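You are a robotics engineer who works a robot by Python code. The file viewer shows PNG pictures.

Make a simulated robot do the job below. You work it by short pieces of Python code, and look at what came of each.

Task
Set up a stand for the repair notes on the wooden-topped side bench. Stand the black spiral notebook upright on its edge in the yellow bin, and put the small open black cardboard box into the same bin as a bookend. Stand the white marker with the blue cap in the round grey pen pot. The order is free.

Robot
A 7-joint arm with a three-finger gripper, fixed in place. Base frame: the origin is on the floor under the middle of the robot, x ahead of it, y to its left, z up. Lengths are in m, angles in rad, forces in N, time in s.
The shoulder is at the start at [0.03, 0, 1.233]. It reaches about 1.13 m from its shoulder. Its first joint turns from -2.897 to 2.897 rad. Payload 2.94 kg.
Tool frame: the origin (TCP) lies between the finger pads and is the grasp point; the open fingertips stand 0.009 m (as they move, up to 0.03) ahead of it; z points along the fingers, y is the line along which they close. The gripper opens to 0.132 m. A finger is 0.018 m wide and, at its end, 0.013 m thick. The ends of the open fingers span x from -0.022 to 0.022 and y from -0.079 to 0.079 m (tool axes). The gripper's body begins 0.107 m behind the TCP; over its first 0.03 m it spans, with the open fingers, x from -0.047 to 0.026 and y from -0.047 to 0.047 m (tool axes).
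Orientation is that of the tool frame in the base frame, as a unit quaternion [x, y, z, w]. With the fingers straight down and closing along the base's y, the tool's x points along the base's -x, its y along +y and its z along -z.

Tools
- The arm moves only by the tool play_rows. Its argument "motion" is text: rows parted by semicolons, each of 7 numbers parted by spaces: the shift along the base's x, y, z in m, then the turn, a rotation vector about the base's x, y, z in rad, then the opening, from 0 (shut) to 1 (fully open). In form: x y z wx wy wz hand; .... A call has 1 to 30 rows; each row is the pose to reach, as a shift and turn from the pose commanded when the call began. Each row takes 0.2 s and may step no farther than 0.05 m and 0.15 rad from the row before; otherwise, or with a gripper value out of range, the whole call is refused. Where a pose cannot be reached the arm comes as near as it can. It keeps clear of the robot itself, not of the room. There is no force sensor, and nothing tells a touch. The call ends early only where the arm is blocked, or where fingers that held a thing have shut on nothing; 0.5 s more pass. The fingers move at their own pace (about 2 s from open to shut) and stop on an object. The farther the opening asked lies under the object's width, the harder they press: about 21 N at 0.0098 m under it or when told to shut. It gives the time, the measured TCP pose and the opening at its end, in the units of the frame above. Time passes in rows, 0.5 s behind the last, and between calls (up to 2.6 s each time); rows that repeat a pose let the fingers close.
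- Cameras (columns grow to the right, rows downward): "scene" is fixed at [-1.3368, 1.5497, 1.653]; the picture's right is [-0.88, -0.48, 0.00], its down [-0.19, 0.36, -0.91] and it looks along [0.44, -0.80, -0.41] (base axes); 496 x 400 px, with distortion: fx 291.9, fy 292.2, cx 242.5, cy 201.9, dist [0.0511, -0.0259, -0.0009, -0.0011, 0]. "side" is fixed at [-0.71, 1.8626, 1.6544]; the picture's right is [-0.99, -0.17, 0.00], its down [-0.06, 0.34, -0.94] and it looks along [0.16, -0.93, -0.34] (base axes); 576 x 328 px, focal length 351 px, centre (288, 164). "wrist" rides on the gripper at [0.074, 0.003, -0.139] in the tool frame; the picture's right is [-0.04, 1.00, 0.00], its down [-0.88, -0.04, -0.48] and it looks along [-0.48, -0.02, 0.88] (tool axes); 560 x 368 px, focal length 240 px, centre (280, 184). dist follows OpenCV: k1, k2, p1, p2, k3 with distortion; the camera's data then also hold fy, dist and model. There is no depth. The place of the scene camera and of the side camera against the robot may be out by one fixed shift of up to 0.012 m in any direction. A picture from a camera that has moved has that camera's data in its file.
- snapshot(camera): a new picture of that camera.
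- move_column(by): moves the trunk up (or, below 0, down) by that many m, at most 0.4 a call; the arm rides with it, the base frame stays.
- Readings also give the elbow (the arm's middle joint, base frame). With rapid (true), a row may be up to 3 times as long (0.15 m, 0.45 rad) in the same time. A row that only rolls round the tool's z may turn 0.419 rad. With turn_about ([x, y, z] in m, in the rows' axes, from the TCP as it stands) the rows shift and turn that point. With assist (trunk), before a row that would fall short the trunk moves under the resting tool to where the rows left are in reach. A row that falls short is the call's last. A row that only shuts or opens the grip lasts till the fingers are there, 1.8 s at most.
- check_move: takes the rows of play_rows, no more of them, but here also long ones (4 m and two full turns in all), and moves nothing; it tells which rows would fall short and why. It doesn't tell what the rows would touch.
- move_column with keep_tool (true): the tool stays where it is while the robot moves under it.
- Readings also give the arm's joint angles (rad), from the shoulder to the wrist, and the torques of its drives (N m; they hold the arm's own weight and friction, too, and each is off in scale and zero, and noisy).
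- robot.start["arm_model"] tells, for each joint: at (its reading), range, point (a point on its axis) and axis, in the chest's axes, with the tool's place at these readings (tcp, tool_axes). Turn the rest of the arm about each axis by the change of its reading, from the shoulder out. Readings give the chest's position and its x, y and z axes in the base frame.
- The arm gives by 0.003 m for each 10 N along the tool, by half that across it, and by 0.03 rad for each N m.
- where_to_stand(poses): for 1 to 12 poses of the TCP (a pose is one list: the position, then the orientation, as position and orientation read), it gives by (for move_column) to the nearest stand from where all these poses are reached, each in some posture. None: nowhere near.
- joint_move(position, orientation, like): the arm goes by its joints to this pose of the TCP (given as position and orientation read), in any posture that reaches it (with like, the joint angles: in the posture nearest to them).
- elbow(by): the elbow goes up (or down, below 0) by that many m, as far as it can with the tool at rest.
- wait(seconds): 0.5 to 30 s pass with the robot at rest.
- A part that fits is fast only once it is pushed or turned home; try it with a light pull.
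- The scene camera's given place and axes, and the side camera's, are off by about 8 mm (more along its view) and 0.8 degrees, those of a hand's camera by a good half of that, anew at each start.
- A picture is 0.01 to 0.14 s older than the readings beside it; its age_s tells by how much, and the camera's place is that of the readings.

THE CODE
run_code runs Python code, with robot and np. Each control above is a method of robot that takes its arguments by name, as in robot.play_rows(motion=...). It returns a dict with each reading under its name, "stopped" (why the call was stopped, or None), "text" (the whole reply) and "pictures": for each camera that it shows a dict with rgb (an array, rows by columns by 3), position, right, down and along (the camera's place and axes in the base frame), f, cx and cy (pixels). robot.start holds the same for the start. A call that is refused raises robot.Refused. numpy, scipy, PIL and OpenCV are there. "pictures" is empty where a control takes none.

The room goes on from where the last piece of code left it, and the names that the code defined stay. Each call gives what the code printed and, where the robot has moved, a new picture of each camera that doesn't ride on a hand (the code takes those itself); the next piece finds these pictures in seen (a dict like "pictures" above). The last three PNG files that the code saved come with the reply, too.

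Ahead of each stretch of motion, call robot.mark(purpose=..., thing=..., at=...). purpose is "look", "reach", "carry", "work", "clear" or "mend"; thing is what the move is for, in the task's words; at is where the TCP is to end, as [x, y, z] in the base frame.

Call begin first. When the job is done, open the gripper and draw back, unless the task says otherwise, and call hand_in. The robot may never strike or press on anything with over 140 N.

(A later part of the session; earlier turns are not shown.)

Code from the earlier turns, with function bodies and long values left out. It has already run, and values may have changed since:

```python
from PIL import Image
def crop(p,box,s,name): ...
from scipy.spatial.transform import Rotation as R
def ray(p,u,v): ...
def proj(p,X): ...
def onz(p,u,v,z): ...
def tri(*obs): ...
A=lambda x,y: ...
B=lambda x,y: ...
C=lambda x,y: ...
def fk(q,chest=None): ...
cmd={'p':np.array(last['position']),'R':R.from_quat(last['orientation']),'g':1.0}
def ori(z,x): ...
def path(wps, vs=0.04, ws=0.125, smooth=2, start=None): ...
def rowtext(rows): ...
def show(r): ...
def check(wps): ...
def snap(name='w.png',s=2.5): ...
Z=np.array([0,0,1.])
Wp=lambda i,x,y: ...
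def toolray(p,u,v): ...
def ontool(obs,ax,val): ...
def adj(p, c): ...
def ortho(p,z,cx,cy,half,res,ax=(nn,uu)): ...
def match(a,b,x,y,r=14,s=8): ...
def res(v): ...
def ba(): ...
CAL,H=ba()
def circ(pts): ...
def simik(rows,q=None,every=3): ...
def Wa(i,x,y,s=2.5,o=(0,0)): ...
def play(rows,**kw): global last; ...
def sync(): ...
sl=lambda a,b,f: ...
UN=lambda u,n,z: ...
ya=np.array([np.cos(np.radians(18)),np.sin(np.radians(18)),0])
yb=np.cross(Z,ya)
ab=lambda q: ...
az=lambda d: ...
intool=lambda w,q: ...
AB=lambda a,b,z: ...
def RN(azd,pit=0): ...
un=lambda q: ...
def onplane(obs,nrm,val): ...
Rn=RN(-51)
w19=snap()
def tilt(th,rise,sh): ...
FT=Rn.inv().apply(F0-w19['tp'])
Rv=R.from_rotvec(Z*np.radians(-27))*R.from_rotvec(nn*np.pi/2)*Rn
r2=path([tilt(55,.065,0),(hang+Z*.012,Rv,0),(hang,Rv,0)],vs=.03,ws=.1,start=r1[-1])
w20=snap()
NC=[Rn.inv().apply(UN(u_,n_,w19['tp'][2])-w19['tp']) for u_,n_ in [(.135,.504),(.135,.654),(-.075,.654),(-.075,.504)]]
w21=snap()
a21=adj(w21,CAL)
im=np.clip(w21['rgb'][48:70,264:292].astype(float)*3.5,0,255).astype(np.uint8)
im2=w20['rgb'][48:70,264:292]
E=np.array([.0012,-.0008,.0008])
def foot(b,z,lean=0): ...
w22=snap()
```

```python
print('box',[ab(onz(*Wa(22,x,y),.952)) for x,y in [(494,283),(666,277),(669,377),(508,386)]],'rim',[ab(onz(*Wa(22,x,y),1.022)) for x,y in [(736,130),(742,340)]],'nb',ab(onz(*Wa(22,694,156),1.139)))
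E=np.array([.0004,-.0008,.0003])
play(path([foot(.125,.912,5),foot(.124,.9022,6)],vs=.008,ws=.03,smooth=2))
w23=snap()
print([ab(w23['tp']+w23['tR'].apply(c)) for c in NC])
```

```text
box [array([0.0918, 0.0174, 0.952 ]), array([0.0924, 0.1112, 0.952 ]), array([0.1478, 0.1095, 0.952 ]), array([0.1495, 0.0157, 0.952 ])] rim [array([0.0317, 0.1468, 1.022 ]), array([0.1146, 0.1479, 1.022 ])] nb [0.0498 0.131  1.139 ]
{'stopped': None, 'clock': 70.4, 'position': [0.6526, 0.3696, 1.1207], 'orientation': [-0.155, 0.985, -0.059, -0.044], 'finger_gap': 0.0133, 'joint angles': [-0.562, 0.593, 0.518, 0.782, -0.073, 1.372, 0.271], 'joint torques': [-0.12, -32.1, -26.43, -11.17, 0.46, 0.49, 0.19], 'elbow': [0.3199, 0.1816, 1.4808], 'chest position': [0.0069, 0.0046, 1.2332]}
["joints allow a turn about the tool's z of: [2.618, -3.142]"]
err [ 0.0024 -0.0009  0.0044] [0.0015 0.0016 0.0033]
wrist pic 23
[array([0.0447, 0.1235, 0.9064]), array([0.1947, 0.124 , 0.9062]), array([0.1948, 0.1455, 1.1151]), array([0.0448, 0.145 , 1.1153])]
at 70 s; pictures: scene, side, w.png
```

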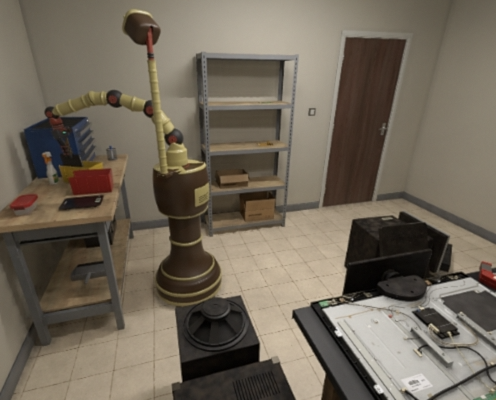

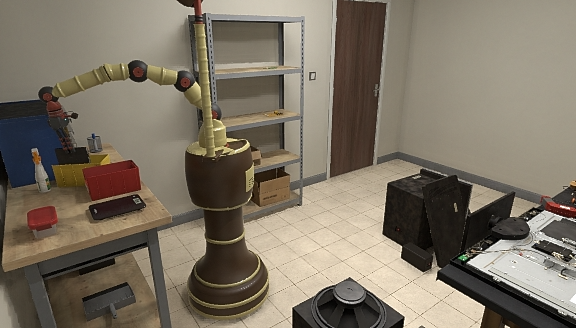

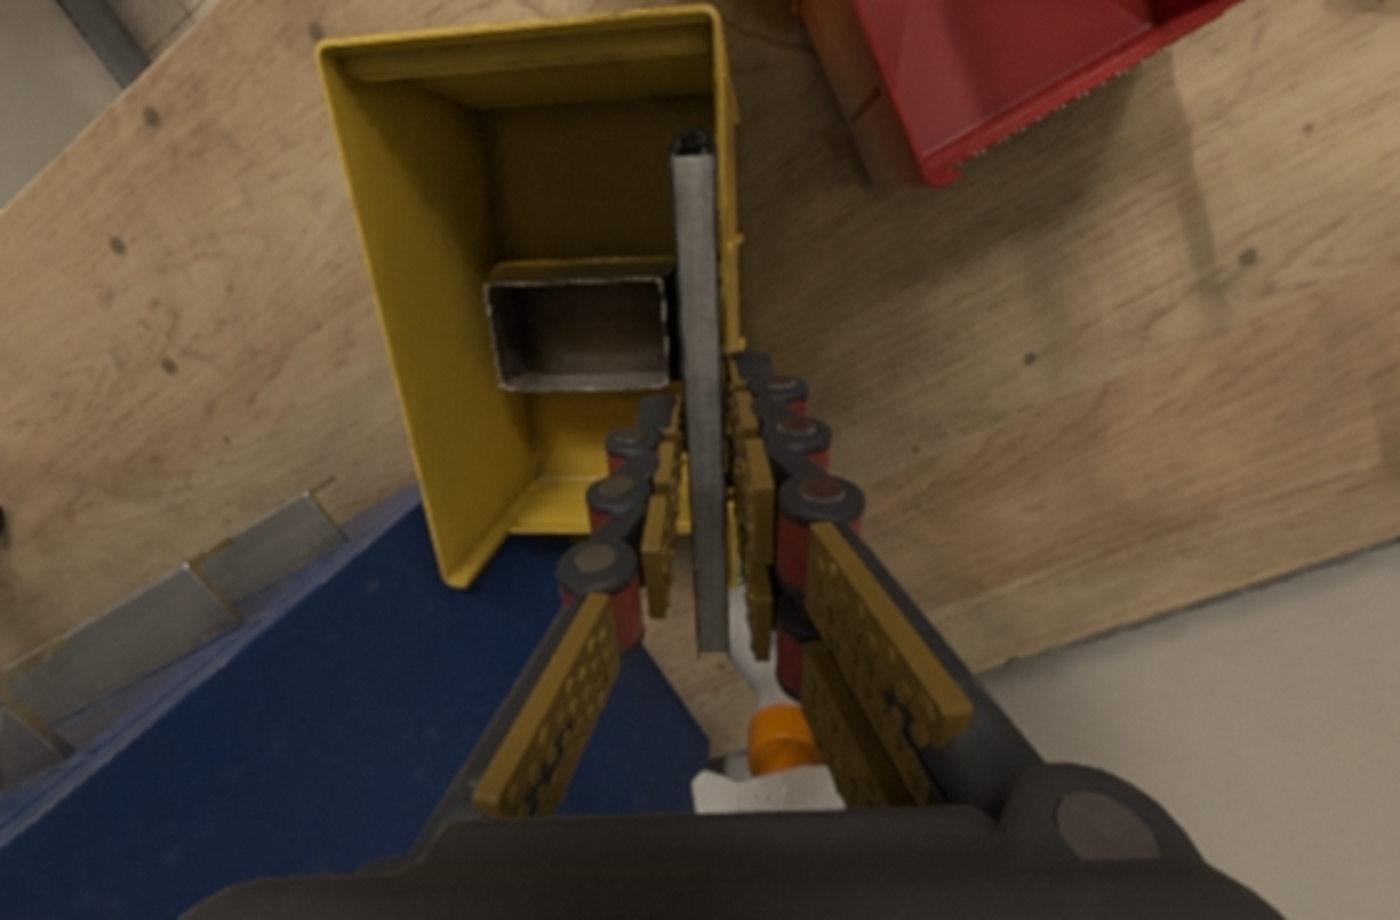

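```python
p0,R0=cmd['p'].copy(),cmd['R']
endp=AB(.03,.10,1.23)
robot.mark(purpose='clear',thing='black spiral notebook',at=endp.tolist())
play([(p0,R0,.4)]+path([(p0+Z*.06+.006*yb,R0,.5),(endp,Rv,.9)],vs=.028,start=(p0,R0,.4)))
w24=snap()
crop(robot.snapshot(camera='side')['pictures']['side'],(20,100,170,240),7,'a.png')
crop(robot.snapshot(camera='scene')['pictures']['scene'],(0,110,150,250),7,'b.png')
```

```text
{'stopped': None, 'clock': 73.9, 'position': [0.5775, 0.2955, 1.2291], 'orientation': [-0.156, 0.986, -0.008, -0.052], 'finger_gap': 0.1185, 'joint angles': [-0.485, 0.206, 0.59, 1.07, 0.021, 1.375, 0.168], 'joint torques': [1.78, -28.09, -27.44, -12.82, -0.09, 0.07, 0.11], 'elbow': [0.238, 0.1114, 1.5819], 'chest position': [0.0056, 0.0044, 1.2331]}
["joints allow a turn about the tool's z of: [2.793, -3.142]"]
err [ 0.0019 -0.0009 -0.0009] [ 0.0003  0.0007 -0.0004]
wrist pic 24
at 74 s; pictures: scene, side, w.png, a.png, b.png
```

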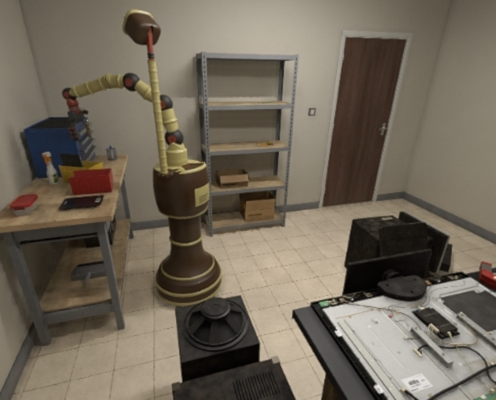

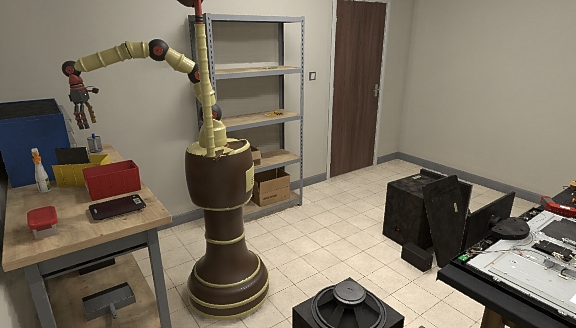

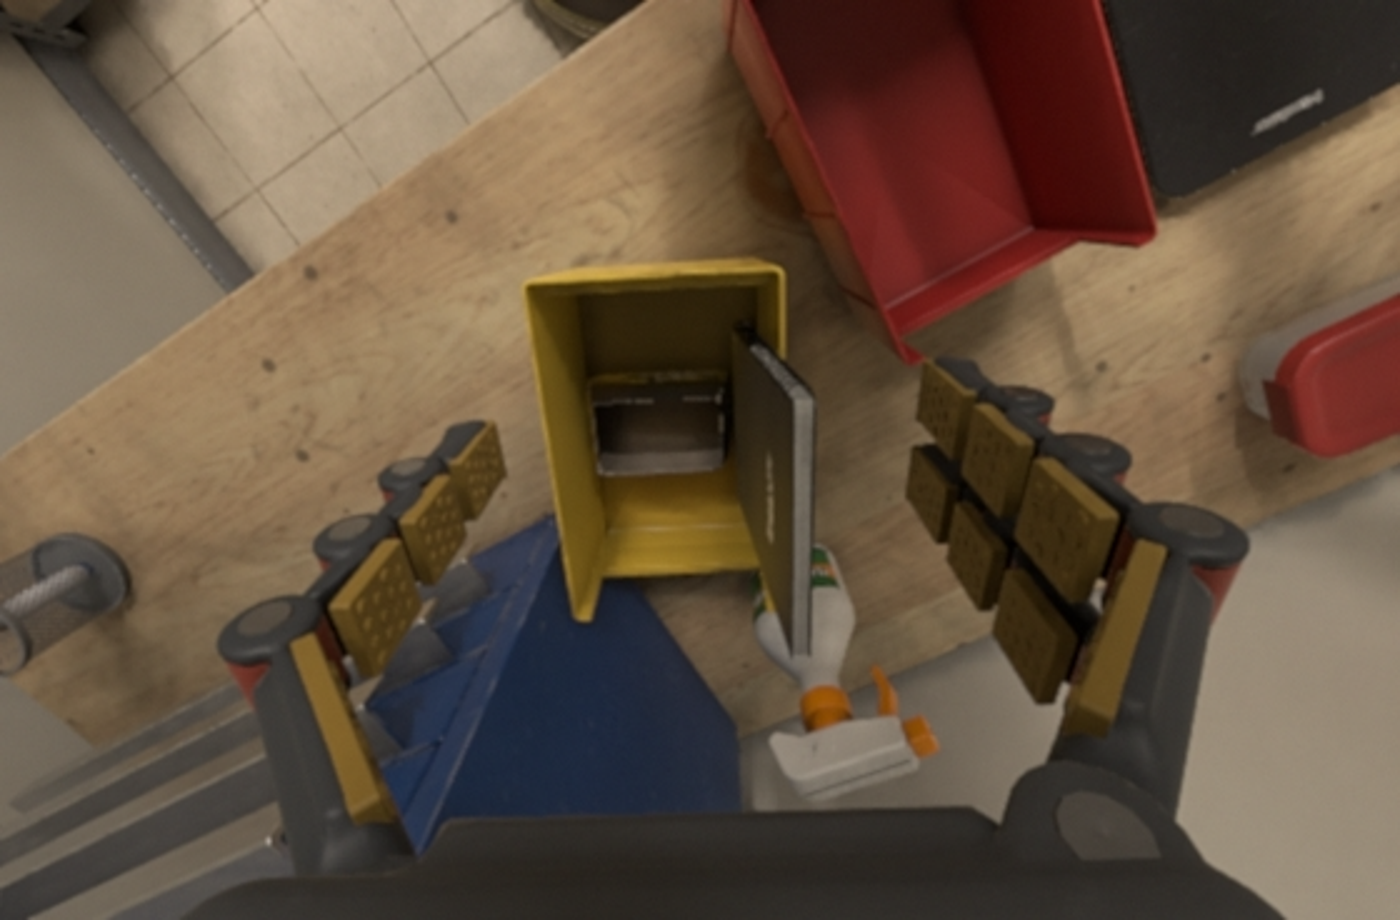

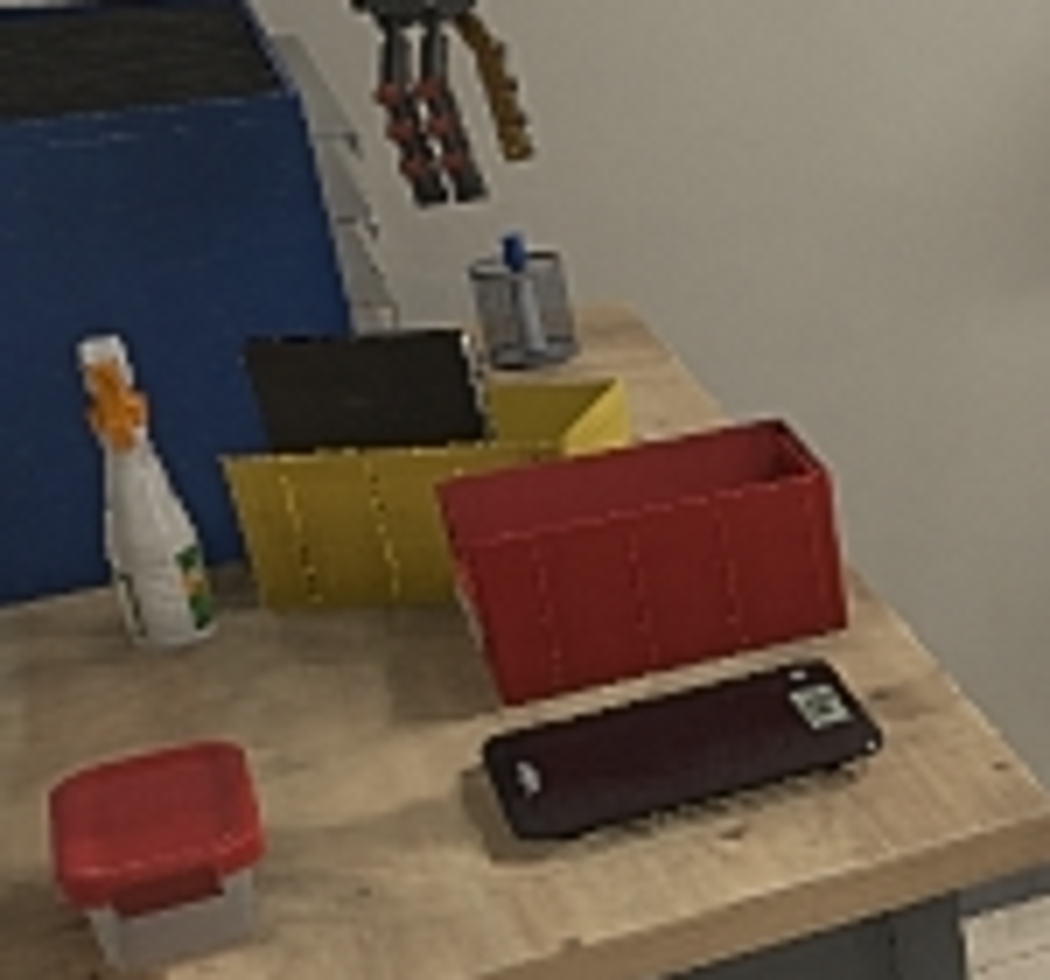

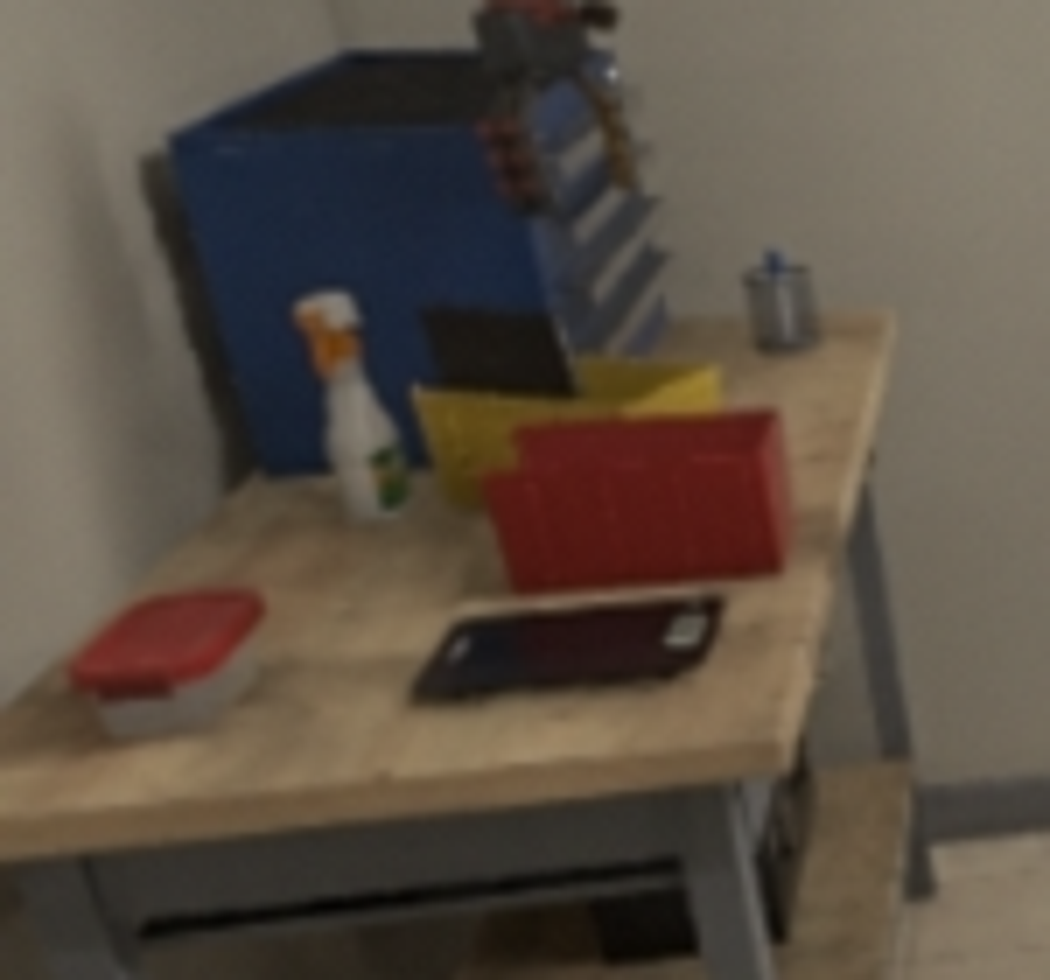

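```python
top=[ab(onz(*Wa(24,x,y),1.113)) for x,y in [(793,402),(791,654)]];ft=[ab(onz(*Wa(24,x,y),.904)) for x,y in [(733,330),(737,490)]]
print(top,ft,'lean',np.degrees(np.arctan2(np.mean([t[1] for t in top])-np.mean([f[1] for f in ft]),.209)))
print('box',[ab(onz(*Wa(24,x,y),.952)) for x,y in [(593,404),(722,398),(722,469),(601,474)]])
print('bin',[ab(onz(*Wa(24,x,y),1.022)) for x,y in [(526,284),(785,268),(573,618)]],'red',un(onz(*Wa(24,1154,240),1.022)))
crop(w24,(200,95,350,275),6,'a.png')
```

```text
[array([0.05  , 0.1407, 1.113 ]), array([0.1918, 0.1415, 1.113 ])] [array([0.0532, 0.1234, 0.904 ]), array([0.1902, 0.1235, 0.904 ])] lean 4.828958267250366
box [array([0.0939, 0.0176, 0.952 ]), array([0.0935, 0.1121, 0.952 ]), array([0.1497, 0.1104, 0.952 ]), array([0.1498, 0.0175, 0.952 ])]
bin [array([0.0014, 0.0018, 1.022 ]), array([-0.0008,  0.1483,  1.022 ]), array([ 0.2302, -0.0001,  1.022 ])] red [-0.043   0.6981  1.022 ]
at 74 s; pictures: a.png
```

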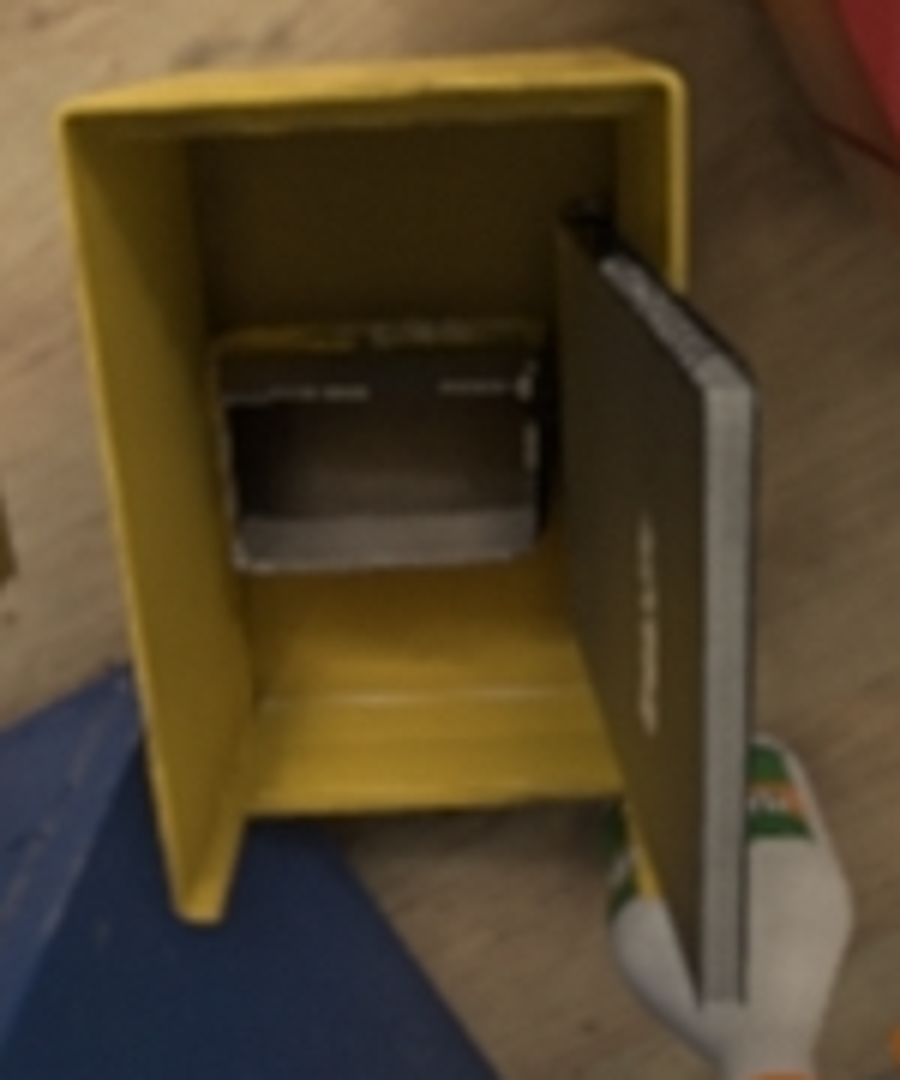

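Request:
hand_in()

```text
Handed in.
```

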